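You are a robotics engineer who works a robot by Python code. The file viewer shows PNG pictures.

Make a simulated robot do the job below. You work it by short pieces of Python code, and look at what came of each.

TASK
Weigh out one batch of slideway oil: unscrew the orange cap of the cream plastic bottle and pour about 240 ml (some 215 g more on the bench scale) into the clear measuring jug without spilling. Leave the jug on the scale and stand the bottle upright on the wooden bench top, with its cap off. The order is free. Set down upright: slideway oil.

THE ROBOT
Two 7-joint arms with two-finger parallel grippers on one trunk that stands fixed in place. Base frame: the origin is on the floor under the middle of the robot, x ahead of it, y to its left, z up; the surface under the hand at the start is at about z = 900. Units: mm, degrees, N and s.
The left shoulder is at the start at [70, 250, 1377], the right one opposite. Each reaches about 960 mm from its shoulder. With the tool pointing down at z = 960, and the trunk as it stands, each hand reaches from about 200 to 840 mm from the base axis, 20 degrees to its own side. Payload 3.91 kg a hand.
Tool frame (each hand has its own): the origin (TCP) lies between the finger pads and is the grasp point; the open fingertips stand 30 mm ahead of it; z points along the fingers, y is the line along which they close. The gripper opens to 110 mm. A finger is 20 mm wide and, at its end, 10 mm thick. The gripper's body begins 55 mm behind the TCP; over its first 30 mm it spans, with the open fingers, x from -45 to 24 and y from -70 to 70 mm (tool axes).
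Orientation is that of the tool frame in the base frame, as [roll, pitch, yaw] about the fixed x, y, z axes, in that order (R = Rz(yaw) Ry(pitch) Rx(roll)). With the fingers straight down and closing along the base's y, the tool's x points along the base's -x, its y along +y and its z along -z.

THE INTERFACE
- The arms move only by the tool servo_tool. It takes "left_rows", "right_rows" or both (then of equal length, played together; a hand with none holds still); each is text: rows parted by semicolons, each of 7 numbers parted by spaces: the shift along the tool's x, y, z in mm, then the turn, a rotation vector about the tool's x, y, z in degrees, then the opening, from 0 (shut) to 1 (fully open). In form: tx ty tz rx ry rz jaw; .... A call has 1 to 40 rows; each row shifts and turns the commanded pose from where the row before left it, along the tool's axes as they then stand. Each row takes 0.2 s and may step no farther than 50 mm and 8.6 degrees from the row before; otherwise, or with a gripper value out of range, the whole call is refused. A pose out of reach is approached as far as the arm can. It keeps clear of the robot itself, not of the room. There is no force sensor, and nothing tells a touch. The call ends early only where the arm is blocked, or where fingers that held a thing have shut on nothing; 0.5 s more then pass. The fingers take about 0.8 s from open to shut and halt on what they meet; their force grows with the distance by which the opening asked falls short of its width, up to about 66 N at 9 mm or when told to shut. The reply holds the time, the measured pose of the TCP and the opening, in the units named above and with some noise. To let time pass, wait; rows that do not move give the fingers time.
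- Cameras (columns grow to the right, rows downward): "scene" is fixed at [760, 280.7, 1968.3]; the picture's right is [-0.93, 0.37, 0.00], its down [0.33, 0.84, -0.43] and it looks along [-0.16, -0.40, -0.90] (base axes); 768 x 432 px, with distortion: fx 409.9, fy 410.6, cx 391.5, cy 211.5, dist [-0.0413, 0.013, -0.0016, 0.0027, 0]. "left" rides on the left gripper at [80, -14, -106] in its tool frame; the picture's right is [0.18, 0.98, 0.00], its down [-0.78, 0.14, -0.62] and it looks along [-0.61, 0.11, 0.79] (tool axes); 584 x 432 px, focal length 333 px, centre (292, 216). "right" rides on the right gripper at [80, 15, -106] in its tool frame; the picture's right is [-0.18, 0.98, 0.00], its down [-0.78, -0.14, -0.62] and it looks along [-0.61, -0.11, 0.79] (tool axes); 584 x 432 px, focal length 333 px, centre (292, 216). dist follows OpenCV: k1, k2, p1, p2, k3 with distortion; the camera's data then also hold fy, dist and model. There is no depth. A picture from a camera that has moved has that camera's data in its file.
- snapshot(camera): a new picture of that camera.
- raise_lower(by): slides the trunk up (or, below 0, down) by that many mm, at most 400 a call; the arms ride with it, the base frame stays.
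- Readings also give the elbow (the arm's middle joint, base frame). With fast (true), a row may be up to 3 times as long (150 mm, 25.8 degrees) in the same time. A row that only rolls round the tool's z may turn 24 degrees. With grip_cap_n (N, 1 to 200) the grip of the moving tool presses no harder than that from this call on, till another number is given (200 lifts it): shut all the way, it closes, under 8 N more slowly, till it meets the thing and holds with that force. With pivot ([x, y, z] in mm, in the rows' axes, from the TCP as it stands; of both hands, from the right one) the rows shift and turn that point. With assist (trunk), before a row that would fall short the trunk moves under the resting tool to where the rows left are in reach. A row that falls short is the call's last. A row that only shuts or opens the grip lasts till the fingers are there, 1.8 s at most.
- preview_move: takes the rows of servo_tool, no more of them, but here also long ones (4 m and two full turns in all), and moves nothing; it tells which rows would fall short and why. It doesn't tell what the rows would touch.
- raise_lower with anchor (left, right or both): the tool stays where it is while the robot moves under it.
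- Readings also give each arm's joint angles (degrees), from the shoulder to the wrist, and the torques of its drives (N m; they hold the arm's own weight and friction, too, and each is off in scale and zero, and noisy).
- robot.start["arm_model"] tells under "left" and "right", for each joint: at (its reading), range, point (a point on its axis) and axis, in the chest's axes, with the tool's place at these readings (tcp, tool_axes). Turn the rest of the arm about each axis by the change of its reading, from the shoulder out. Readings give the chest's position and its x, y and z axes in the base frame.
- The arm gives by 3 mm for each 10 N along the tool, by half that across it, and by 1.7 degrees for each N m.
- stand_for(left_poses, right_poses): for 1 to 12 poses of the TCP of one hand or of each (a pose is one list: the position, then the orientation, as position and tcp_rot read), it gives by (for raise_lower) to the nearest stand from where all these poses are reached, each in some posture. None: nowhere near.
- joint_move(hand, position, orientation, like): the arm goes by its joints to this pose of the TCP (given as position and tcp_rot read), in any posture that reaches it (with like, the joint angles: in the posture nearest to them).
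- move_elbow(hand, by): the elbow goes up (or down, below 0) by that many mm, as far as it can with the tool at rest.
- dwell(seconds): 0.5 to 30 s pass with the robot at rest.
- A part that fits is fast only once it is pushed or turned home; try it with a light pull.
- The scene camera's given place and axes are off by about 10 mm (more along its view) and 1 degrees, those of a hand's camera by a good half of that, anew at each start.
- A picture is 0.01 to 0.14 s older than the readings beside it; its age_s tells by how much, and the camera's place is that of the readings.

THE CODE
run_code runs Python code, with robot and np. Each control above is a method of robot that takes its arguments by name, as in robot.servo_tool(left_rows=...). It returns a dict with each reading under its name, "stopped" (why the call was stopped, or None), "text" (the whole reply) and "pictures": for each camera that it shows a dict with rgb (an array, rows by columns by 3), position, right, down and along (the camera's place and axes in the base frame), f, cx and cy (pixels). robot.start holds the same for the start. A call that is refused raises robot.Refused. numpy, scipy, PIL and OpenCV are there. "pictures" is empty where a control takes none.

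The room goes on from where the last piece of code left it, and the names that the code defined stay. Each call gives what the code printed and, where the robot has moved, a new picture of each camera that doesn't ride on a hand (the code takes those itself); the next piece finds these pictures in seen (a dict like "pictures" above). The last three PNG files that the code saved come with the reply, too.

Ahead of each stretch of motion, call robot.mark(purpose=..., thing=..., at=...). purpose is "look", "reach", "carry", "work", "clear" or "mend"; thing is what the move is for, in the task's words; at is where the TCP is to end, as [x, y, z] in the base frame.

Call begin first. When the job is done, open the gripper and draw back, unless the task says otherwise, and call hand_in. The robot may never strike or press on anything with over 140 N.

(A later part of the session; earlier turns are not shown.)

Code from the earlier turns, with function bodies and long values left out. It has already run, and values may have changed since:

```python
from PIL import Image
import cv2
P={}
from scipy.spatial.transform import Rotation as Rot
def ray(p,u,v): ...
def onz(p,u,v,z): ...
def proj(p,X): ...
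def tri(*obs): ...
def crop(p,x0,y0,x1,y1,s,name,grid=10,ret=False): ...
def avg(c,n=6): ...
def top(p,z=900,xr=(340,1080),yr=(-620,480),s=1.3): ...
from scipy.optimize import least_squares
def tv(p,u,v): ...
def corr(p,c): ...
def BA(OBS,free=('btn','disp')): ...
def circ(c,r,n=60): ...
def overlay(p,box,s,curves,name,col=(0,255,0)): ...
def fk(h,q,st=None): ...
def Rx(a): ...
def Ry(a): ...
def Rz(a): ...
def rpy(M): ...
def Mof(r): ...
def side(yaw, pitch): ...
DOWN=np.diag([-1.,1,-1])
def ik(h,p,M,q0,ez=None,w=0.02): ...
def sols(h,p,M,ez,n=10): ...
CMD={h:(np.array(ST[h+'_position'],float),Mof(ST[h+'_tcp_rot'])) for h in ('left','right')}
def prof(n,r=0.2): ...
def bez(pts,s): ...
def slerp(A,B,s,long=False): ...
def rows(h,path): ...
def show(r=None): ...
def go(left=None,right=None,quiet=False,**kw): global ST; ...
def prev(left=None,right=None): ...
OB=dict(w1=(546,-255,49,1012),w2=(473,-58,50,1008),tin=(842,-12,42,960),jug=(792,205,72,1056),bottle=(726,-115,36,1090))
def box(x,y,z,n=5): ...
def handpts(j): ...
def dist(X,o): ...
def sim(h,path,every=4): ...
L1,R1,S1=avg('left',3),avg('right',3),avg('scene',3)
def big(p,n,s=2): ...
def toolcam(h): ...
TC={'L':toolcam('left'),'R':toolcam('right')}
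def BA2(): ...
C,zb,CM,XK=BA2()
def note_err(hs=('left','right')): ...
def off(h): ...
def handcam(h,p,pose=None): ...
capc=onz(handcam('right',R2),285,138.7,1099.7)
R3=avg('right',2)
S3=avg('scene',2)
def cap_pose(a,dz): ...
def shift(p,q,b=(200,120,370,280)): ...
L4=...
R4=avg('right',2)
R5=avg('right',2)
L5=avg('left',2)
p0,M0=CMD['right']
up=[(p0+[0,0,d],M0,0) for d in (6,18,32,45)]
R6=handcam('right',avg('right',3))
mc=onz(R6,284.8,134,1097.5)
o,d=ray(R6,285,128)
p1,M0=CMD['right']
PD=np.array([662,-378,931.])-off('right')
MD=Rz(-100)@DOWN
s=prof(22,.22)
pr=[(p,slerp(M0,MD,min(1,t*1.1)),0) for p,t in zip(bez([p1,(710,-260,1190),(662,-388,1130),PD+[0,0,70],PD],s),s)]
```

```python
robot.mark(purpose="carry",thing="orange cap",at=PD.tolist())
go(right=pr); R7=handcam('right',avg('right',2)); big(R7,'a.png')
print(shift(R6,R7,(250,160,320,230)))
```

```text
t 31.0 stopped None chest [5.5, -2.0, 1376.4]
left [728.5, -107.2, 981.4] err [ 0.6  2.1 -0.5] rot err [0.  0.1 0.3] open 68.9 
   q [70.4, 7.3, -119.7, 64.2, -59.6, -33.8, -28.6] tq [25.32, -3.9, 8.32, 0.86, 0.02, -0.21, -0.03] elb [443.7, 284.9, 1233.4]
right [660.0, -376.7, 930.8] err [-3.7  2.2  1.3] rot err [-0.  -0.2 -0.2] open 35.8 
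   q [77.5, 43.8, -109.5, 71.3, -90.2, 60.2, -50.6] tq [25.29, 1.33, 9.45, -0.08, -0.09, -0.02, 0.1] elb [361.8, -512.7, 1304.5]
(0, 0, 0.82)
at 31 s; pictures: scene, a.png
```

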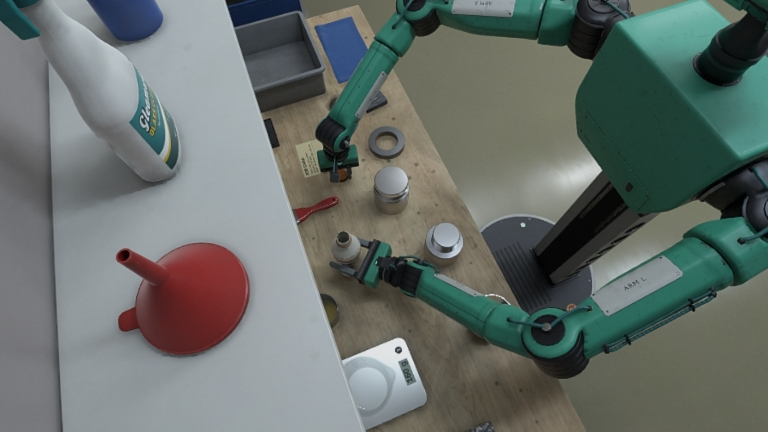

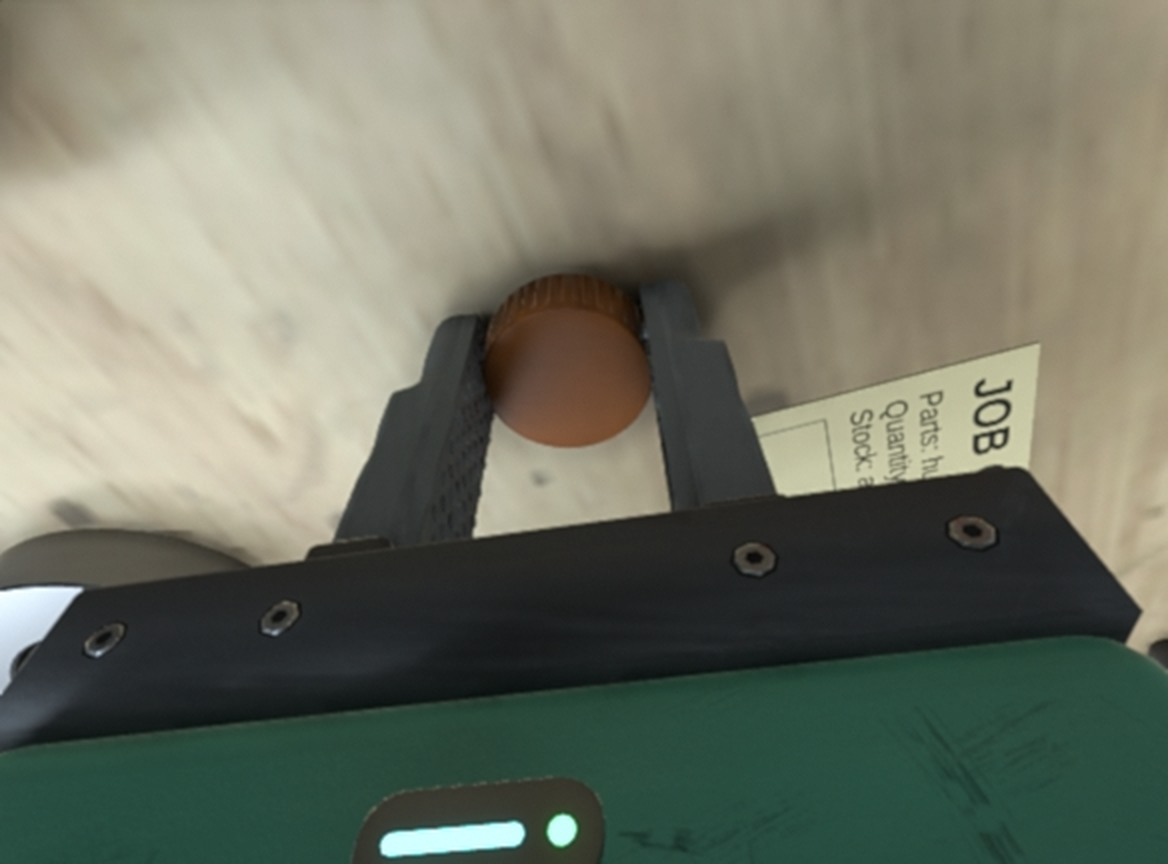

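```python
p1,M0=CMD['right']; PE=np.array([600,-400,1150.])
robot.mark(purpose="clear",thing="orange cap",at=PE.tolist())
s=prof(9,.3)
go(right=[(p1,M0,0.55)]+[(p,M0,0.55+0.45*t) for p,t in zip(bez([p1,p1+[0,0,140],PE],s),s)])
note_err(['left'])
Sc=corr(avg('scene',4),C['S']); Lc=CM['L']
rimS=[(344,364),(352,358.2),(362,356),(372,358),(389.5,400),(384,408),(376,414),(366,416.3)]
rimL=[(225,212),(228,228),(243,240),(284,247),(302,239),(313,226),(315.5,212),(228,196)]
baseS=[(349,379),(357,369.5),(368,366.6),(380,372),(386.5,387),(383,401),(374,409),(366,410.5)]
baseL=[(274,133),(256,138),(294,140),(274,186),(256,179),(293,180)]
def f(x):
    r=[np.hypot(*(onz(p,*uv,x[2])[:2]-x[:2]))-x[3] for p,l in ((Sc,rimS),(Lc,rimL)) for uv in l]
    r+=[np.hypot(*(onz(p,*uv,921)[:2]-x[:2]))-x[4] for p,l in ((Sc,baseS),(Lc,baseL)) for uv in l]
    return r
s_=least_squares(f,[794,207,1050,58,46]); print('jug',s_.x,s_.fun); JUG=s_.x
print('mouth by scene',onz(Sc,342.5,238,1097.5))
# volume model
hs=np.array([2,136,142,150,172,176,197.]); rs=np.array([34.3,34.3,33,29,15.5,14.5,14.5])
g=np.mgrid[-35:35:1.,-35:35:1.,2:197:1.].reshape(3,-1).T+.5
g=g[np.hypot(g[:,0],g[:,1])<np.interp(g[:,2],hs,rs)]; print('cap ml',len(g)/1000)
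def held(t,head=0):
    t=np.radians(t); return ((g[:,2]-197)*np.cos(t)-(g[:,1]-14.5)*np.sin(t)<head).sum()/1000
for t in (50,55,60,64,68,70,72,74,76,78,80,82,84,86,88,90): print(t,held(t),held(t,2),held(t,5))
crop(Sc,300,140,440,320,6,'a.png',grid=20)
```

```text
t 33.6 stopped None chest [5.8, -3.1, 1375.5]
left [728.7, -107.4, 981.4] err [ 0.8  1.9 -0.5] rot err [-0.   0.   0.3] open 68.9 
   q [70.5, 7.3, -119.6, 64.3, -59.5, -33.8, -28.6] tq [24.78, -3.34, 8.47, 0.91, 0.02, -0.29, -0.06] elb [442.1, 286.2, 1233.5]
right [596.1, -398.9, 1151.9] err [-3.9  1.1  1.9] rot err [ 0.1 -0.3 -0.3] open 109.1 
   q [98.8, 61.1, -106.4, 97.0, -87.1, 80.4, -44.7] tq [20.63, -2.85, 11.49, -0.55, -0.06, 0.31, -0.04] elb [275.4, -594.4, 1404.3]
{'left': array([0.6, 2. , 0.1]), 'right': array([-1.7,  0.9,  1.5])}
jug [ 793.6  208.5 1062.9   59.4   48.3] [ 0.3  0.2 -1.  -2.8  1.3  1.2  1.  -0.4 -0.9  2.1 -0.7  0.1 -0.1 -0.2
 -0.7  0.5  0.9  1.4  0.7 -1.  -2.4 -1.3  0.2  0.7  1.3  1.2  1.4 -0.3
 -1.7 -1.1]
mouth by scene [ 728.2 -104.8 1097.5]
cap ml 591.444
50 577.272 580.868 584.766
55 568.256 573.58 580.424
60 554.216 561.28 570.806
64 537.986 546.706 558.78
68 515.08 526.076 541.346
70 500.074 512.29 529.576
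72 481.326 495.436 515.244
74 457.744 474.102 496.93
76 427.898 446.42 472.804
78 389.45 410.608 441.592
80 348.11 369.902 403.046
82 304.574 327.092 361.218
84 260.462 283.086 317.682
86 216.75 239.01 273.332
88 173.872 195.47 229.272
90 137.76 158.718 191.488
at 34 s; pictures: scene, a.png
```

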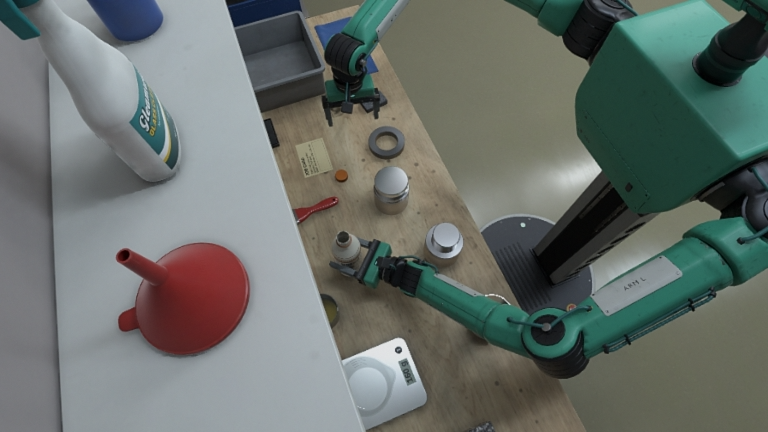

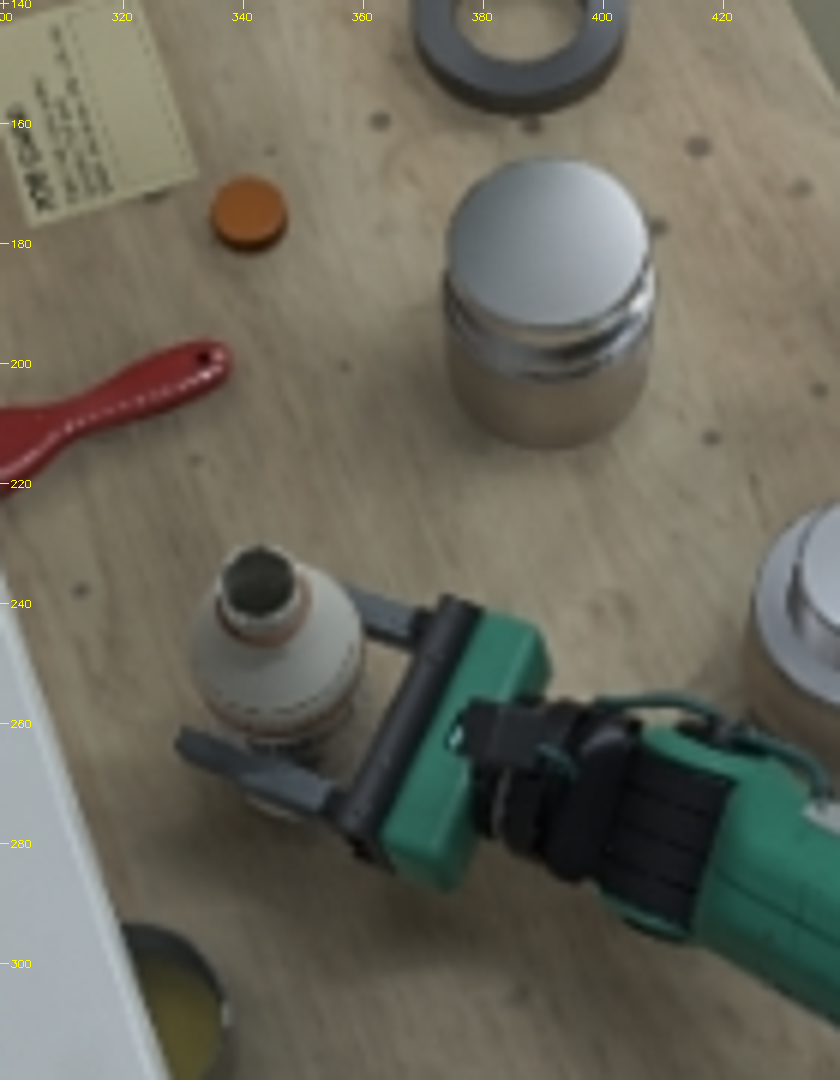

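```python
from PIL import ImageFont, ImageDraw
for nm in ['DejaVuSans-Bold.ttf','DejaVuSans.ttf','DejaVuSansCondensed-Bold.ttf','LiberationSans-Bold.ttf','Arial.ttf']:
    try: ImageFont.truetype(nm,40); print(nm,'ok')
    except Exception as e: print(nm,'no')
try:
    import matplotlib; print('mpl',matplotlib.get_data_path())
except Exception as e: print(e)
import PIL; print(PIL.__version__)
print('tin',tri((CM['R1'],244,199),(CM['L1'],64,178)))
DC=XK['disp']
def disp(p,s=3,w=36,h=16,c=None):
    c=DC if c is None else c
    Y,X=np.meshgrid(c[1]+np.arange(w,-w,-1/s),c[0]+np.arange(h,-h,-1/s))
    uv=proj(p,np.stack([X.ravel(),Y.ravel(),np.full(X.size,c[2])],1)).reshape(*X.shape,2).astype(np.float32)
    return cv2.remap(p['rgb'],uv[...,0],uv[...,1],cv2.INTER_CUBIC)
Image.fromarray(np.vstack([disp(p,9) for p in (Sc,CM['L'],R6)])).save('a.png')
```

```text
DejaVuSans-Bold.ttf no
DejaVuSans.ttf no
DejaVuSansCondensed-Bold.ttf no
LiberationSans-Bold.ttf no
Arial.ttf no
No module named 'matplotlib'
12.3.0
tin (array([836.4,  -0.1, 956.3]), [1.9, 1.9])
at 34 s; pictures: a.png
```

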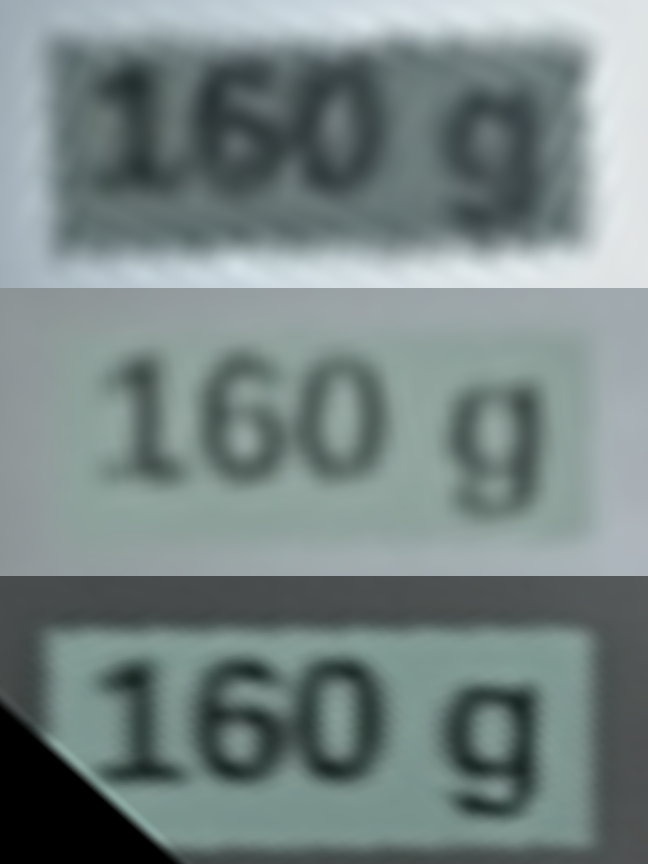

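```python
import time
fnt=ImageFont.load_default(200)
def glyph(ch,w,h):
    im=Image.new('L',(300,300),0); d=ImageDraw.Draw(im)
    if ch=='1':
        d.rectangle((90,40,118,178),fill=255); d.rectangle((55,158,150,178),fill=255); d.polygon([(90,40),(57,62),(57,85),(90,64)],fill=255)
    else: d.text((50,20),ch,font=fnt,fill=255,stroke_width=5,stroke_fill=255)
    return np.array(im.crop(im.getbbox()).resize((w,h),Image.LANCZOS),np.float32)/255
GL={c:glyph(c,{'4':94,'3':88,'5':88}.get(c,85),124) for c in '0123456789'}; GL['g']=glyph('g',88,132)
Image.fromarray((255-255*np.hstack([GL[c] for c in '0123456789'])).astype(np.uint8)).save('b.png')
def render(n,dx=0,dy=0,sg=1.4):
    a=np.zeros((288,648),np.float32)
    for c,x in zip('%03d'%n,(141,237,334)):
        G=GL[c]; x0=x-G.shape[1]//2; a[68:192,x0:x0+G.shape[1]]=G
    a[97:229,445:533]=GL['g']
    a=cv2.warpAffine(a,np.float32([[1,0,dx*9],[0,1,dy*9]]),(648,288))
    return cv2.GaussianBlur(cv2.resize(a,(144,64),interpolation=cv2.INTER_AREA),(0,0),sg*2)
SL=(slice(13,47),slice(18,90))
yy,xx=np.mgrid[SL]; Bq=np.linalg.qr(np.stack([np.ones(xx.size),xx.ravel(),yy.ravel()],1))[0]
def nrm(a):
    v=a[SL].ravel().astype(float); v=v-Bq@(Bq.T@v); return v/np.linalg.norm(v)
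Y_,X_=np.meshgrid(DC[1]+np.arange(36,-36,-.5),DC[0]+np.arange(16,-16,-.5))
UV=proj(Sc,np.stack([X_.ravel(),Y_.ravel(),np.full(X_.size,DC[2])],1)).reshape(*X_.shape,2).astype(np.float32)
def patch(rgb): return cv2.remap(cv2.cvtColor(rgb,cv2.COLOR_RGB2GRAY).astype(np.float32),UV[...,0],UV[...,1],cv2.INTER_LANCZOS4)
v0=nrm(-patch(Sc['rgb']))
from scipy.optimize import minimize
o=minimize(lambda x:-nrm(render(160,*x))@v0,[.1,.1,1.3],method='Nelder-Mead',options=dict(initial_simplex=[[0,0,1.3],[.5,0,1.3],[0,.5,1.3],[0,0,1.]])); print(o.x.round(2).tolist(),o.fun)
NS=np.arange(150,450); TM=np.array([nrm(render(n,*o.x)) for n in NS])
def ocr(rgb):
    sc=TM@nrm(-patch(rgb)); i=np.argsort(-sc)[:3]; return [(int(NS[k]),round(float(sc[k]),3)) for k in i]
for i in range(4):
    t=time.time(); p=robot.snapshot(camera='scene')['pictures']['scene']; print(ocr(p['rgb']),round(time.time()-t,2))
# bottle in tool frame
PL0,ML0=CMD['left'][0]+off('left'),CMD['left'][1]; BASE0=np.array([727.5,-106.5,900.3]); GOFF=PL0-BASE0; print(GOFF)
MB=Rz(45)@ML0; GB=Rz(45)@GOFF   # tool in the bottle frame (x ahead, y = pouring side)
LIP=np.array([0,15.5,197.2]); PSI=18
def from_base(b,T): return (b+T@GB-off('left'),T@MB,0)
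def pour_pose(t):
    T=Rz(PSI)@Rx(-t)
    d=np.interp(t,[45,55,65,75,90],[-50,-36,-26,-20,-18]); h=np.interp(t,[45,55,65,75,90],[48,46,44,41,34])
    lip=np.array([JUG[0],JUG[1],JUG[2]+h])+Rz(PSI)@[0,d,0]
    return from_base(lip-T@LIP,T)
BP=np.vstack([circ((0,0,h),np.interp(h,[0,138,144,152,174,178,181,182,197],[35.5,35.5,34,30,16.5,18.5,18.5,15.8,15.8]),36) for h in np.arange(0,198,3)])
from scipy.spatial import cKDTree
JP=cKDTree(np.vstack([circ((JUG[0],JUG[1],z),np.interp(z,[920,JUG[2]],[49,60]),120) for z in np.linspace(920,JUG[2],40)]+[np.array([[JUG[0]-r,JUG[1]+y,JUG[2]-z] for r in (64,68,73) for y in (-10,0,10) for z in (0,8,16)])]))
def clr(pose):
    p,M,j=pose; p=p+off('left'); T=M@MB.T; b=p-T@GB; X=BP@T.T+b; H=np.vstack([handpts(.65),handpts(.8)])@M.T+p
    return dict(bj=round(JP.query(X)[0].min()),hj=round(JP.query(H)[0].min()),btin=round(dist(X,OB['tin'])),low=round(X[:,2].min()))
for t in (45,55,65,75,80,90,95,100): print(t,pour_pose(t)[0],clr(pour_pose(t)))
def sm(x): x=np.clip(x,0,1); return x*x*(3-2*x)
def carry_path(s):
    pe=pour_pose(45)[0]; p0=PL0-off('left')
    return [(p,Rz(-45+(PSI+45)*sm((t-.08)/.87))@Rx(-45*np.clip((t-.4)/.6,0,1)**1.6)@MB,0) for p,t in zip(bez([p0,p0+[0,0,110],(790,-10,1100),pe],s),s)]
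tt=(np.arange(20)+.5)/20; v=np.minimum(1,tt/.3)*np.minimum(1,.35+(1-tt)/.45); s=np.cumsum(v)/v.sum()
pl=carry_path(s)+[pour_pose(t) for t in (49,53,56.5,59,60)]
for q in pl[1::2]: print(q[0],clr(q))
sim('left',pl+[pour_pose(t) for t in range(65,101,5)]); prev(pl+[pour_pose(t) for t in range(65,101,5)])
```

```text
[0.21, -0.15, 1.2] -0.9330087331237575
[(150, 0.948), (160, 0.932), (180, 0.922)] 0.87
[(150, 0.948), (160, 0.932), (180, 0.923)] 0.53
[(150, 0.947), (160, 0.934), (180, 0.923)] 0.54
[(150, 0.948), (160, 0.932), (180, 0.923)] 0.53
[ 1.  -0.8 81.7]
45 [ 838.3   71.4 1040. ] {'bj': 13, 'hj': 28, 'btin': -7, 'low': 957}
55 [ 837.3   74.3 1055.1] {'bj': 8, 'hj': 25, 'btin': 4, 'low': 979}
65 [ 836.7   76.5 1071.9] {'bj': 8, 'hj': 22, 'btin': 30, 'low': 1005}
75 [ 836.1   78.  1088.8] {'bj': 12, 'hj': 20, 'btin': 59, 'low': 1034}
80 [ 836.2   77.8 1096.6] {'bj': 14, 'hj': 18, 'btin': 73, 'low': 1048}
90 [ 835.5   80.  1112.2] {'bj': 19, 'hj': 14, 'btin': 102, 'low': 1077}
95 [ 835.    81.7 1122.2] {'bj': 23, 'hj': 15, 'btin': 115, 'low': 1082}
100 [ 834.1   84.2 1132. ] {'bj': 28, 'hj': 15, 'btin': 128, 'low': 1088}
[ 727.9 -109.2  988. ] {'bj': 227, 'hj': 145, 'btin': 78, 'low': 906}
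[ 729.  -107.5 1006.2] {'bj': 224, 'hj': 141, 'btin': 76, 'low': 925}
[ 734.4  -98.9 1034.8] {'bj': 215, 'hj': 137, 'btin': 66, 'low': 953}
[ 747.4  -77.9 1061.4] {'bj': 192, 'hj': 133, 'btin': 43, 'low': 980}
[ 765.2  -49.1 1074.8] {'bj': 162, 'hj': 119, 'btin': 22, 'low': 992}
[ 784.3  -18.  1076.7] {'bj': 130, 'hj': 99, 'btin': 17, 'low': 991}
[ 803.1   12.8 1070.5] {'bj': 95, 'hj': 75, 'btin': 8, 'low': 982}
[ 819.3   39.6 1059.6] {'bj': 59, 'hj': 54, 'btin': -2, 'low': 971}
[ 830.9   58.9 1048.6] {'bj': 31, 'hj': 39, 'btin': -4, 'low': 963}
[ 838.3   71.4 1040. ] {'bj': 13, 'hj': 28, 'btin': -7, 'low': 957}
[ 837.6   73.5 1052. ] {'bj': 9, 'hj': 26, 'btin': 0, 'low': 975}
[ 837.2   74.8 1061.7] {'bj': 8, 'hj': 24, 'btin': 14, 'low': 989}
3 [ 729.  -107.5 1006.2] [  72.8    8.2 -119.4   66.6  -57.3  -32.7  -30. ] 0.0 elb [ 448.1  287.6 1248.9]
7 [ 747.4  -77.9 1061.4] [  79.6   10.2 -120.6   75.4  -31.7  -42.4  -47.1] 0.0 elb [ 458.9  301.4 1294.7]
11 [ 784.3  -18.  1076.7] [  78.     9.  -115.3   73.2  -11.2  -61.9  -53.4] 0.0 elb [ 457.9  292.2 1285.2]
15 [ 819.3   39.6 1059.6] [  71.3    7.  -106.7   61.6  -10.   -69.9  -37.3] 0.0 elb [ 446.9  277.5 1242.7]
19 [ 838.3   71.4 1040. ] [  67.8    8.1 -103.3   56.2  -16.   -65.3  -19.3] 0.0 elb [ 437.8  284.8 1221. ]
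23 [ 837.2   74.8 1061.7] [ 67.5  10.6 -99.6  60.1 -19.3 -65.5  -7.9] 0.0 elb [ 435.7  302.1 1221.1]
27 [ 836.1   78.  1088.8] [ 66.9  12.9 -95.1  63.9 -22.9 -65.7   4.8] 0.0 elb [ 432.4  317.8 1219.7]
31 [ 835.    81.7 1122.2] [ 65.7  14.9 -89.3  67.6 -27.  -66.   20.5] 0.0 elb [ 427.6  330.9 1215.1]
32 [ 834.1   84.2 1132. ] [ 65.4  15.5 -87.8  68.8 -27.9 -66.2  24.2] 0.0 elb [ 426.1  335.3 1214.3]
clear {'w1': 108, 'w2': 33, 'tin': 40, 'jug': 13, 'bottle': -30, 'w3': 14} max step [18.3  8. ]
every row is in reach
at 34 s; pictures: scene, b.png
```

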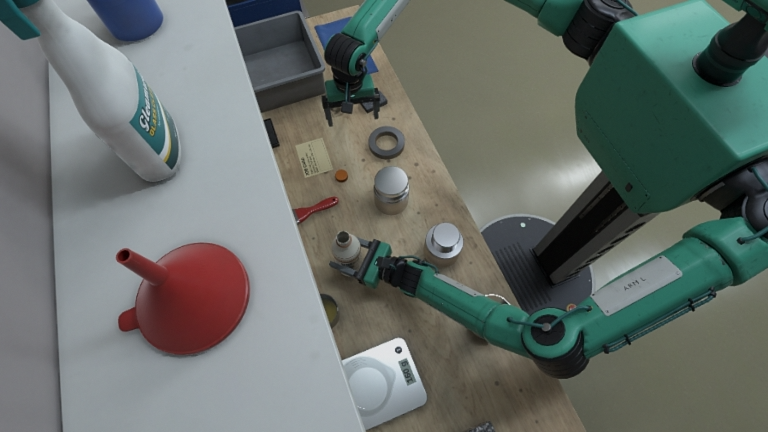

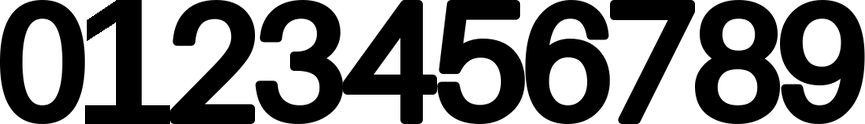

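```python
import re
GP={'0':"M1055 705 Q1055 348 932 164 Q810 -20 565 -20 Q81 -20 81 705 Q81 958 134 1118 Q187 1278 293 1354 Q399 1430 573 1430 Q823 1430 939 1249 Q1055 1068 1055 705 M773 705 Q773 900 754 1008 Q735 1116 693 1163 Q651 1210 571 1210 Q486 1210 442 1162 Q399 1115 380 1007 Q362 900 362 705 Q362 512 381 403 Q401 295 443 248 Q486 201 567 201 Q647 201 690 250 Q734 300 753 409 Q773 518 773 705",
'1':"M129 0 V209 H478 V1170 L140 959 V1180 L493 1409 H759 V209 H1082 V0",
'2':"M71 0 V195 Q126 316 227 431 Q329 546 483 671 Q631 791 690 869 Q750 947 750 1022 Q750 1206 565 1206 Q475 1206 427 1157 Q380 1109 366 1012 L83 1028 Q107 1224 229 1327 Q352 1430 563 1430 Q791 1430 913 1326 Q1035 1222 1035 1034 Q1035 935 996 855 Q957 775 896 707 Q835 640 760 581 Q686 522 616 466 Q546 410 488 353 Q431 296 403 231 H1057 V0",
'3':"M1065 391 Q1065 193 935 85 Q805 -23 565 -23 Q338 -23 204 81 Q70 186 47 383 L333 408 Q360 205 564 205 Q665 205 721 255 Q777 305 777 408 Q777 502 709 552 Q641 602 507 602 H409 V829 H501 Q622 829 683 878 Q744 928 744 1020 Q744 1107 695 1156 Q647 1206 554 1206 Q467 1206 413 1158 Q360 1110 352 1022 L71 1042 Q93 1224 222 1327 Q351 1430 559 1430 Q780 1430 904 1330 Q1029 1231 1029 1055 Q1029 923 951 838 Q874 753 728 725 V721 Q890 702 977 614 Q1065 527 1065 391",
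'4':"M940 287 V0 H672 V287 H31 V498 L626 1409 H940 V496 H1128 V287 M672 957 L681 1155 L587 993 L260 496 H672",
'5':"M1082 469 Q1082 245 942 112 Q803 -20 560 -20 Q348 -20 220 75 Q93 171 63 352 L344 375 Q366 285 422 244 Q478 203 563 203 Q668 203 730 270 Q793 337 793 463 Q793 574 734 640 Q675 707 569 707 Q452 707 378 616 H104 L153 1409 H1000 V1200 H408 L385 844 Q487 934 640 934 Q841 934 961 809 Q1082 684 1082 469",
'6':"M1065 461 Q1065 236 939 108 Q813 -20 591 -20 Q342 -20 208 154 Q75 329 75 672 Q75 1049 210 1239 Q346 1430 598 1430 Q777 1430 880 1351 Q984 1272 1027 1106 L762 1069 Q724 1208 592 1208 Q479 1208 414 1095 Q350 982 350 752 Q395 827 475 867 Q555 907 656 907 Q845 907 955 787 Q1065 667 1065 461 M783 453 Q783 573 727 636 Q672 700 575 700 Q482 700 426 640 Q370 581 370 483 Q370 360 428 279 Q487 199 582 199 Q677 199 730 266 Q783 334 783 453",
'7':"M1049 1186 Q954 1036 869 895 Q785 754 722 611 Q659 469 622 318 Q586 168 586 0 H293 Q293 176 339 340 Q385 505 472 675 Q559 846 788 1178 H88 V1409 H1049",
'8':"M1076 397 Q1076 199 945 89 Q814 -20 571 -20 Q330 -20 197 89 Q65 198 65 395 Q65 530 143 622 Q221 715 352 737 V741 Q238 766 168 854 Q98 942 98 1057 Q98 1230 220 1330 Q343 1430 567 1430 Q796 1430 918 1332 Q1041 1235 1041 1055 Q1041 940 971 853 Q902 766 785 743 V739 Q921 717 998 627 Q1076 538 1076 397 M752 1040 Q752 1140 706 1186 Q660 1233 567 1233 Q385 1233 385 1040 Q385 838 569 838 Q661 838 706 885 Q752 932 752 1040 M785 420 Q785 641 565 641 Q463 641 408 583 Q354 525 354 416 Q354 292 408 235 Q462 178 573 178 Q682 178 733 235 Q785 292 785 420",
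'9':"M1063 727 Q1063 352 926 166 Q789 -20 537 -20 Q351 -20 245 59 Q140 139 96 311 L360 348 Q399 201 540 201 Q658 201 721 314 Q785 427 787 649 Q749 574 662 531 Q576 489 476 489 Q290 489 180 615 Q71 742 71 958 Q71 1180 199 1305 Q328 1430 563 1430 Q816 1430 939 1254 Q1063 1079 1063 727 M766 924 Q766 1055 708 1132 Q651 1210 556 1210 Q463 1210 409 1142 Q356 1075 356 956 Q356 839 409 768 Q462 698 557 698 Q647 698 706 759 Q766 821 766 924"}
def ink(sv):
    cs=[]
    for c,a in re.findall(r'([MLQVH])([^MLQVH]*)',sv):
        a=[float(x) for x in a.split()]
        if c=='M': cs.append([a])
        elif c=='L': cs[-1].append(a)
        elif c=='V': cs[-1].append([cs[-1][-1][0],a[0]])
        elif c=='H': cs[-1].append([a[0],cs[-1][-1][1]])
        else:
            p0=np.array(cs[-1][-1])
            for t in (.25,.5,.75,1): cs[-1].append(list((1-t)**2*p0+2*t*(1-t)*np.array(a[:2])+t*t*np.array(a[2:])))
    im=np.zeros((1500,1200),np.uint8); cv2.fillPoly(im,[(np.array(c)+[0,40]).astype(np.int32) for c in cs],1)
    return cv2.resize(im.astype(np.float32),(24,30),interpolation=cv2.INTER_AREA).ravel()
INK=np.array([ink(GP[c]) for c in '0123456789']); gy,gx=(np.mgrid[0:30,0:24]*50+25).reshape(2,-1); gy=gy-40
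px=np.array([(u,v) for u in range(392,420) for v in range(352,390)]); W=np.array([onz(Sc,u,v,DC[2]) for u,v in px])-DC
mk=(W[:,1]<27.5)&(W[:,1]>-8.5)&(W[:,0]<9.6)&(W[:,0]>-8.5); px=px[mk]; W=W[mk]
def digs(x):
    out=[]
    for k in range(3):
        uv=proj(Sc,DC+np.stack([x[1]+gy*x[3]/1000,x[0]-(gx+1139*k)*x[2]/1000,0*gx],1))
        d2=((px[:,None]-uv[None])**2).sum(2); G=lambda s:np.exp(-d2/2/s/s)/s/s
        out.append((G(x[4])-x[5]*G(1.5))@INK.T)
    return np.array(out)
def vec(rgb): return rgb[px[:,1],px[:,0]].astype(float)@[.3,.59,.11]
B0=np.c_[np.ones(len(px)),W[:,:2]]; I0=vec(Sc['rgb'])
def fit(x):
    D=digs(x); A=np.c_[B0,D[0][:,1]+D[1][:,6]+D[2][:,0]]; c=np.linalg.lstsq(A,I0,rcond=None)[0]; return A@c-I0,c,D
o=least_squares(lambda x:np.r_[fit(x)[0],(x[2]-9.45)*20,(x[3]-9.45)*20],[26,-5.3,9.45,9.45,.6,0.1]); res,c,D=fit(o.x); print(o.x.round(2).tolist(),'rms',res.std(),'sig',I0.std(),len(px))
Q0=np.linalg.qr(B0)[0]
def nv(v): v=v-Q0@(Q0.T@v); return v/np.linalg.norm(v)
TM=np.array([nv(c[3]*sum(D[k][:,int(ch)] for k,ch in enumerate('%03d'%n))-0.5*res) for n in NS])
def ocr(rgb):
    sc=TM@nv(vec(rgb)); i=np.argsort(-sc)[:3]; return [(int(NS[k]),round(float(sc[k]),3)) for k in i]
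for p in (P['scene'],S1,S3,seen['scene']): print(ocr(p['rgb']))
OB['tin']=(838,-1,43,968)
def pour_pose(t):
    T=Rz(PSI)@Rx(-t)
    d=np.interp(t,[45,55,65,75,90],[-50,-36,-26,-20,-18]); h=np.interp(t,[45,55,65,75,90],[94,77,60,45,35])
    lip=np.array([JUG[0],JUG[1],JUG[2]+h])+Rz(PSI)@[0,d,0]
    return from_base(lip-T@LIP,T)
def carry_path(s):
    pe=pour_pose(45)[0]; p0=PL0-off('left')
    return [(p,Rz(-45+(PSI+45)*sm((t-.08)/.87))@Rx(-45*np.clip((t-.4)/.6,0,1)**1.6)@MB,0) for p,t in zip(bez([p0,p0+[0,0,110],(775,-10,1095),pe],s),s)]
tt=(np.arange(22)+.5)/22; v=np.minimum(1,tt/.3)*np.minimum(1,.25+(1-tt)/.45); s=np.cumsum(v)/v.sum()
pl=carry_path(s)+[pour_pose(t) for t in (47.5,50,52.5,54.5,56)]
for q in pl[1::3]+[pour_pose(t) for t in (65,75,85,95)]: print(q[0],clr(q))
sim('left',pl,10)
```

```text
[26.47, -4.76, 9.82, 9.57, 0.52, 0.19] rms 4.298300416654142 sig 19.289471153092954 119
[(160, 0.994), (150, 0.97), (180, 0.966)]
[(160, 0.993), (150, 0.968), (180, 0.964)]
[(160, 0.993), (150, 0.969), (180, 0.964)]
[(160, 0.993), (150, 0.968), (180, 0.965)]
[ 727.9 -109.2  987.1] {'bj': 227, 'hj': 145, 'btin': 74, 'low': 906}
[ 729.5 -105.9 1014. ] {'bj': 223, 'hj': 140, 'btin': 71, 'low': 932}
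[ 740.2  -84.9 1055.4] {'bj': 200, 'hj': 137, 'btin': 49, 'low': 974}
[ 761.5  -45.6 1079.9] {'bj': 159, 'hj': 120, 'btin': 32, 'low': 997}
[ 787.4   -2.1 1088.4] {'bj': 116, 'hj': 94, 'btin': 33, 'low': 1001}
[ 812.9   36.7 1088.8] {'bj': 75, 'hj': 57, 'btin': 32, 'low': 1000}
[ 831.    61.8 1087. ] {'bj': 49, 'hj': 34, 'btin': 34, 'low': 1002}
[ 838.2   71.8 1085.8] {'bj': 37, 'hj': 25, 'btin': 37, 'low': 1005}
[ 837.4   74.1 1086.1] {'bj': 30, 'hj': 28, 'btin': 42, 'low': 1010}
[ 836.7   76.5 1087.9] {'bj': 20, 'hj': 33, 'btin': 53, 'low': 1021}
[ 836.1   78.  1092.8] {'bj': 15, 'hj': 23, 'btin': 70, 'low': 1038}
[ 836.    78.5 1106.4] {'bj': 18, 'hj': 17, 'btin': 96, 'low': 1064}
[ 835.    81.7 1123.2] {'bj': 24, 'hj': 15, 'btin': 123, 'low': 1083}
9 [ 753.7  -59.7 1074.1] [  80.8   10.2 -120.2   77.7  -21.8  -50.2  -53.1] 0.0 elb [ 460.4  301.7 1302.5]
19 [ 831.    61.8 1087. ] [  71.9   10.  -102.8   63.6  -11.3  -69.6  -28.8] 0.0 elb [ 446.7  297.9 1248.4]
26 [ 837.3   74.4 1086.3] [ 69.5  11.8 -99.1  63.3 -16.8 -66.7 -13.3] 0.0 elb [ 439.9  310.3 1234.7]
clear {'w1': 108, 'w2': 33, 'tin': 59, 'jug': 13, 'bottle': -31, 'w3': 14} max step [17.1  7.6]
at 34 s; pictures: none, as the robot has not moved
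```

```python
robot.mark(purpose="carry",thing="cream plastic bottle to the measuring jug",at=pl[-1][0].tolist())
go(pl,grip_cap_n=45); TILT=56
L8=handcam('left',avg('left',3)); S8=corr(avg('scene',2),C['S']); print(shift(L5,L8),ocr(S8['rgb']))
def bcurves():
    p,M=CMD['left']; T=M@MB.T; b=p+off('left')-T@GB
    return [circ((0,0,h),r)@T.T+b for h,r in ((197,15.8),(180,18.5),(138,35.5))]
jc=[circ((JUG[0],JUG[1],JUG[2]),JUG[3]),circ((JUG[0],JUG[1],921),JUG[4])]
overlay(L8,(0,0,584,432),2,jc,'a.png'); overlay(S8,(310,280,480,432),6,jc+bcurves(),'b.png');
```

```text
t 40.0 stopped None chest [7.2, -2.5, 1376.7]
left [836.5, 77.4, 1087.1] err [-0.8  3.   0.8] rot err [0.1 0.1 0.2] open 69.5 
   q [69.4, 12.8, -98.5, 65.5, -17.2, -67.9, -14.0] tq [30.77, -2.92, 11.15, 2.18, -1.26, -0.17, 0.2] elb [440.1, 317.3, 1236.0]
right [596.4, -399.1, 1151.2] err [-3.6  0.9  1.2] rot err [ 0.1 -0.2 -0.2] open 109.1 
   q [98.8, 61.1, -106.5, 97.1, -87.1, 80.4, -44.6] tq [21.1, -2.44, 11.57, -0.16, -0.12, 0.21, 0.02] elb [275.4, -594.4, 1404.3]
(0, 60, 0.72) [(160, 0.992), (150, 0.968), (180, 0.963)]
at 40 s; pictures: scene, a.png, b.png
```

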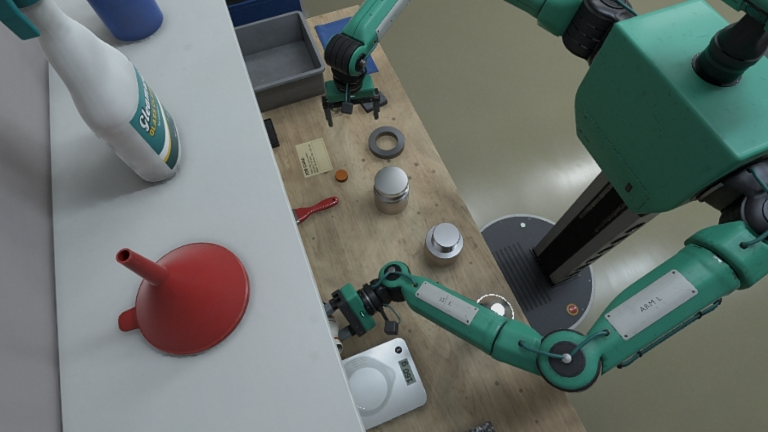

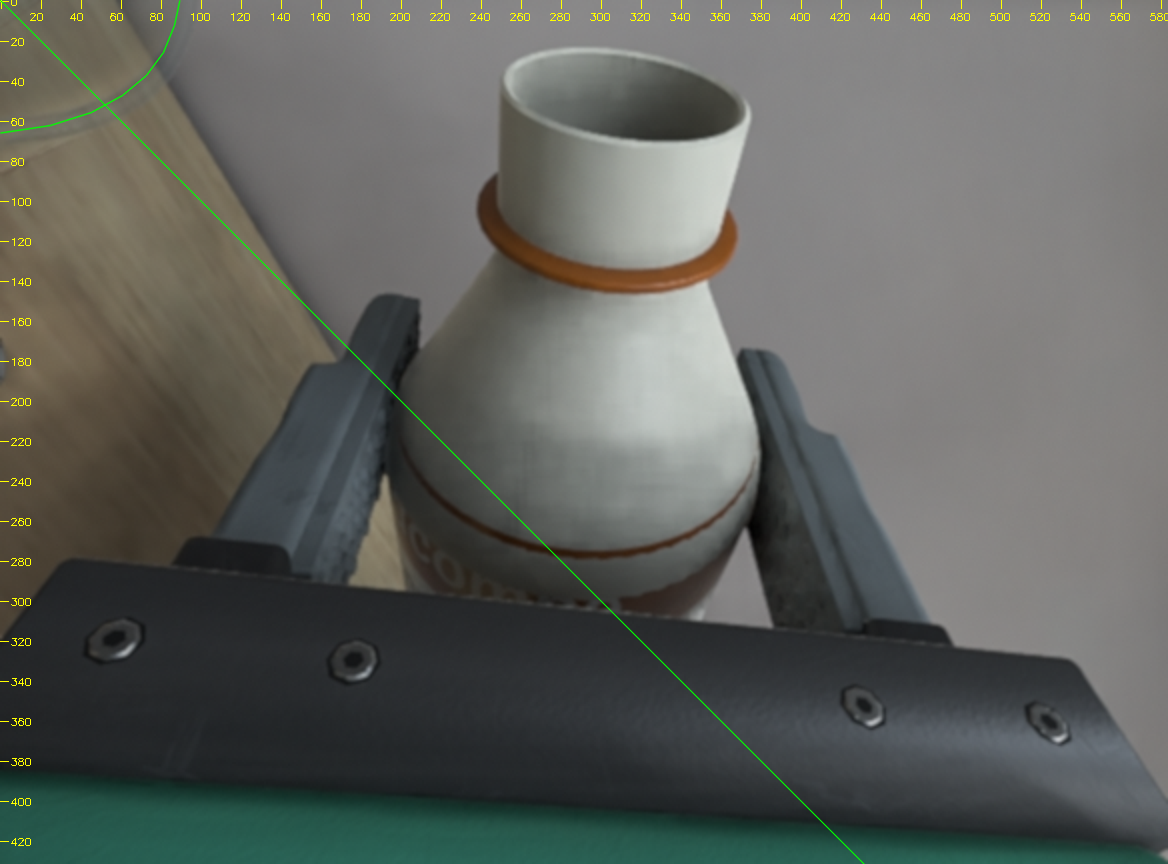

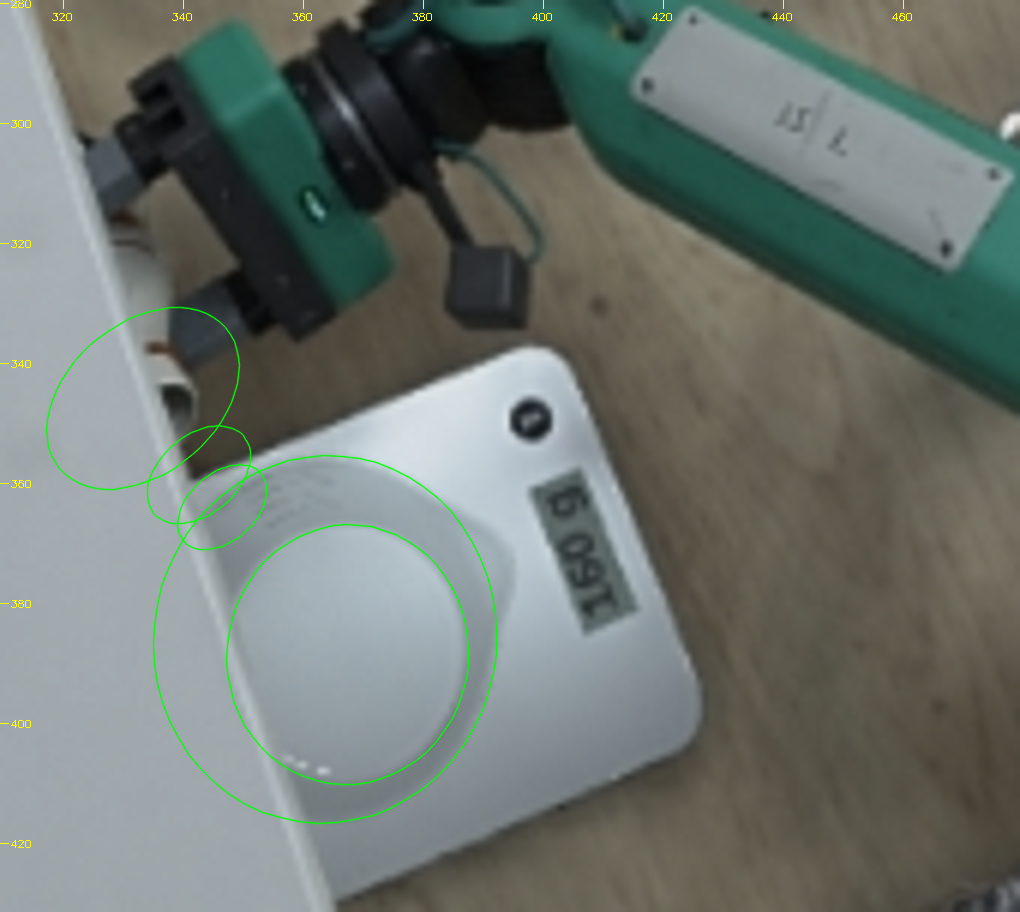

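```python
L9=handcam('left',avg('left',2)); print('creep',shift(L8,L9,(230,15,390,160)))
TL=corr(TC['L'],C['L'])
mouth=[(250,40),(262,28),(292,23.5),(330,28),(360,41),(375,57),(360,69),(325,71.5),(285,66),(258,53)]
ring=[(238.5,105),(248,123),(280,140),(315,146.5),(350,139),(368.5,117)]
line=[(203,226),(225,252),(260,271),(295,277),(330,272),(360,256),(377,233)]
line0=[(196,62),(220,92),(260,118),(310,136),(375,144.5),(420,138),(450,122)]
def cres(cam,pts,c,ax,r):
    out=[]
    for uv in pts:
        o,d=ray(cam,*uv); X=o+d*((c-o)@ax)/(d@ax); out.append((np.linalg.norm(X-c)-r)*abs(d@ax)**.5)
    return out
def bpose(x):
    ax=Rot.from_rotvec(np.radians([0,x[3],x[4]])).as_matrix()@MB.T[:,2]; return x[:3],ax
m0=MB.T@(np.array([0,0,197.2])-GB); print('mouth in tool before',m0)
def f(x):
    m,ax=bpose(x)
    r=cres(TL,mouth,m,ax,15.8)+cres(TL,ring,m-ax*x[5],ax,18.6)+cres(TL,line,m-ax*x[6],ax,x[7])
    r+=cres(TL,line0,m0-MB.T[:,2]*x[6]+[0,x[8],x[9]],MB.T[:,2],x[7])
    return r+[(x[5]-18)*.5,x[8]*.3,x[9]*.3,x[3]*.03,x[4]*.03]
o=least_squares(f,[65,0,-8,0,0,18,54,34,0,0]); print(o.x,np.abs(o.fun).max()); XB=o.x
a=crop(S8,300,225,400,370,6,None,grid=20,ret=True); b=crop(S1,300,225,400,370,6,None,grid=20,ret=True)
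Image.fromarray(np.hstack([a,b])).save('a.png')
print('tin would be at px',proj(L9,[838,-1,956]),'scale corner',proj(L9,[885,125,919]))
```

```text
creep (0, 0, 1.0)
mouth in tool before [114.2   0.1 -17.3]
[62.3 -4.4 -4.9 -0.3 -4.3 17.5 55.8 32.6  0.1  0.5] 0.4809315715974177
tin would be at px [[139.4 385.2]] scale corner [[ 13.4 188.3]]
at 40 s; pictures: a.png
```

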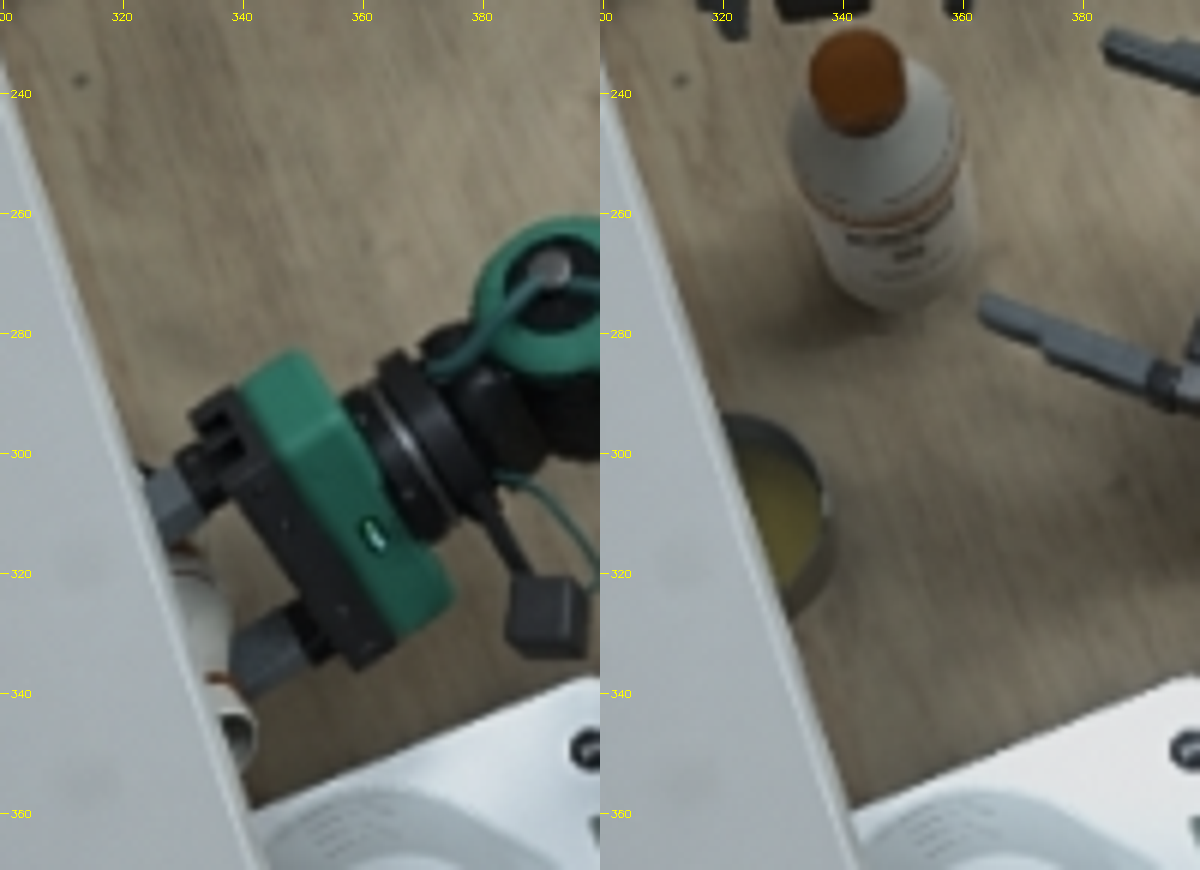

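```python
pts=[[838,-1,900],[838,-1,956],[880,50,930],[873,-34,1020],[794,150,1063],[794,208,1063],[800,190,1100],[691,207,919]]
for pos,a,tx,ty in [((740,-270,1100),20,30,-20),((740,-250,1080),20,40,-20),((760,-230,1060),20,45,-10),((740,-230,1060),15,45,-20)]:
    M=Rx(tx)@Ry(ty)@Rz(a)@DOWN; cam=handcam('right',R7,(np.array(pos,float),M))
    q,e,pp=ik('right',np.array(pos,float),M,np.array([95,30,-104,70,-85,80,-160.]))
    print(pos,a,tx,ty,'cam',cam['position'],'q',q,round(e,1)); print(proj(cam,pts).round().tolist())
```

```text
(740, -270, 1100) 20 30 -20 cam [ 631.7 -315.2 1159.4] q [  80.1   47.   -92.4   77.8  -76.9   47.1 -171.7] 0.0
[[400.0, 52.0], [429.0, 82.0], [429.0, 91.0], [427.0, 151.0], [621.0, 86.0], [649.0, 77.0], [666.0, 107.0], [629.0, -99.0]]
(740, -250, 1080) 20 40 -20 cam [ 631.7 -304.8 1130.6] q [  56.1   42.4  -57.    76.7  -89.8   56.5 -172. ] 5.8
[[353.0, 48.0], [387.0, 76.0], [386.0, 83.0], [394.0, 148.0], [567.0, 61.0], [590.0, 49.0], [608.0, 77.0], [554.0, -123.0]]
(760, -230, 1060) 20 45 -10 cam [ 666.2 -301.5 1118.1] q [  55.5   34.6  -51.6   67.2  -89.9   65.7 -172. ] 28.3
[[325.0, 86.0], [363.0, 109.0], [360.0, 119.0], [380.0, 179.0], [532.0, 86.0], [547.0, 76.0], [571.0, 99.0], [488.0, -68.0]]
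(740, -230, 1060) 15 45 -20 cam [ 631.2 -284.2 1110.2] q [  50.    38.2  -49.    73.9  -89.2   57.1 -172. ] 1.8
[[331.0, 51.0], [371.0, 76.0], [371.0, 80.0], [389.0, 150.0], [558.0, 34.0], [579.0, 16.0], [603.0, 43.0], [518.0, -160.0]]
at 40 s; pictures: none, as the robot has not moved
```

```python
PV=np.array([740,-230,1090.]); MV=side(72,10)
print(proj(handcam('right',R7,(PV,MV)),pts).round().tolist())
p1,M0=CMD['right']; s=prof(15,.25)
pr=[(p,slerp(M0,MV,t),1) for p,t in zip(bez([p1,(690,-320,1130),PV],s),s)]
sim('right',pr,3); prev(right=pr)
```

```text
[[324.0, 167.0], [319.0, 130.0], [335.0, 118.0], [358.0, 80.0], [229.0, 11.0], [220.0, 1.0], [218.0, -31.0], [190.0, 119.0]]
2 [ 617.8 -383.7 1145.8] [  95.6   59.6 -104.1   92.1  -81.4   74.6  -48.7] 0.0 elb [ 290.1 -587.2 1392.8]
5 [ 658.8 -342.  1133.3] [ 87.   57.9 -97.1  84.9 -66.5  61.7 -58.5] 0.0 elb [ 300.5 -580.3 1361.9]
8 [ 696.5 -296.6 1117.4] [ 74.7  54.  -86.9  77.  -48.3  52.7 -73.5] 0.0 elb [ 314.5 -563.6 1311. ]
11 [ 728.5 -249.8 1098.6] [ 61.   46.2 -73.3  67.4 -30.9  51.  -91. ] 0.0 elb [ 328.7 -527.2 1240.6]
14 [ 740. -230. 1090.] [ 56.2  41.6 -67.6  62.5 -24.8  52.6 -98. ] 0.0 elb [ 334.7 -503.5 1209.4]
clear {'w1': 69, 'w2': 206, 'tin': 209, 'jug': 332, 'bottle': 45, 'w3': 369} max step [20.4  7.1]
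every row is in reach
at 40 s; pictures: scene
```

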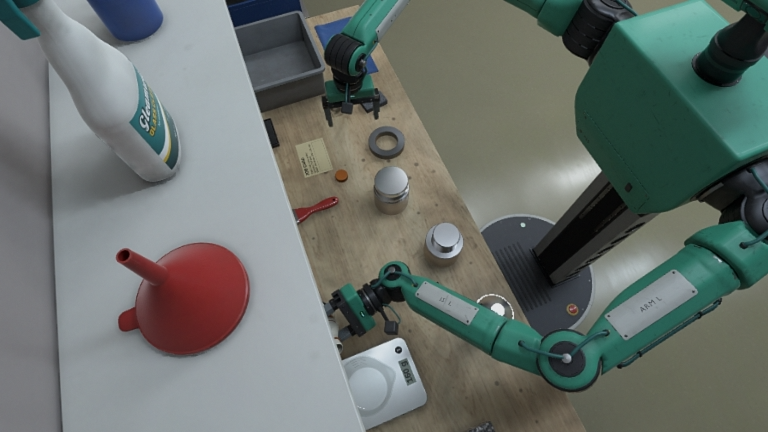

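```python
PV=np.array([740,-235,1075.]); MV=side(72,10)
pr=[(p,slerp(M0,MV,t),1) for p,t in zip(bez([p1,(690,-320,1130),PV],s),s)]
robot.mark(purpose="look",thing="tin under the bottle",at=PV.tolist())
go(right=pr)
R10=handcam('right',avg('right',3)); L10=handcam('left',avg('left',1)); print('creep',shift(L8,L10,(230,15,390,160)))
overlay(R10,(0,0,584,432),2,[circ((837,-1,900),39),circ((837,-1,956),39)]+jc,'a.png'); crop(R10,250,20,430,210,6,'b.png',grid=20)
```

```text
t 43.4 stopped None chest [7.1, -1.8, 1376.5]
left [836.6, 77.9, 1087.1] err [-0.7  3.5  0.8] rot err [0.1 0.1 0.2] open 69.5 
   q [69.5, 12.9, -98.5, 65.7, -17.2, -68.0, -14.1] tq [30.79, -3.41, 11.3, 1.81, -1.32, -0.18, 0.28] elb [436.7, 319.4, 1235.8]
right [737.8, -235.8, 1075.4] err [-2.2 -0.8  0.4] rot err [-0.  -0.1 -0.3] open 109.1 
   q [56.1, 42.6, -69.5, 63.1, -22.2, 52.0, -100.4] tq [24.68, 7.96, 10.51, 3.4, 0.39, 0.29, 0.07] elb [327.7, -506.4, 1208.2]
creep (0, 0, 1.0)
at 43 s; pictures: scene, a.png, b.png
```

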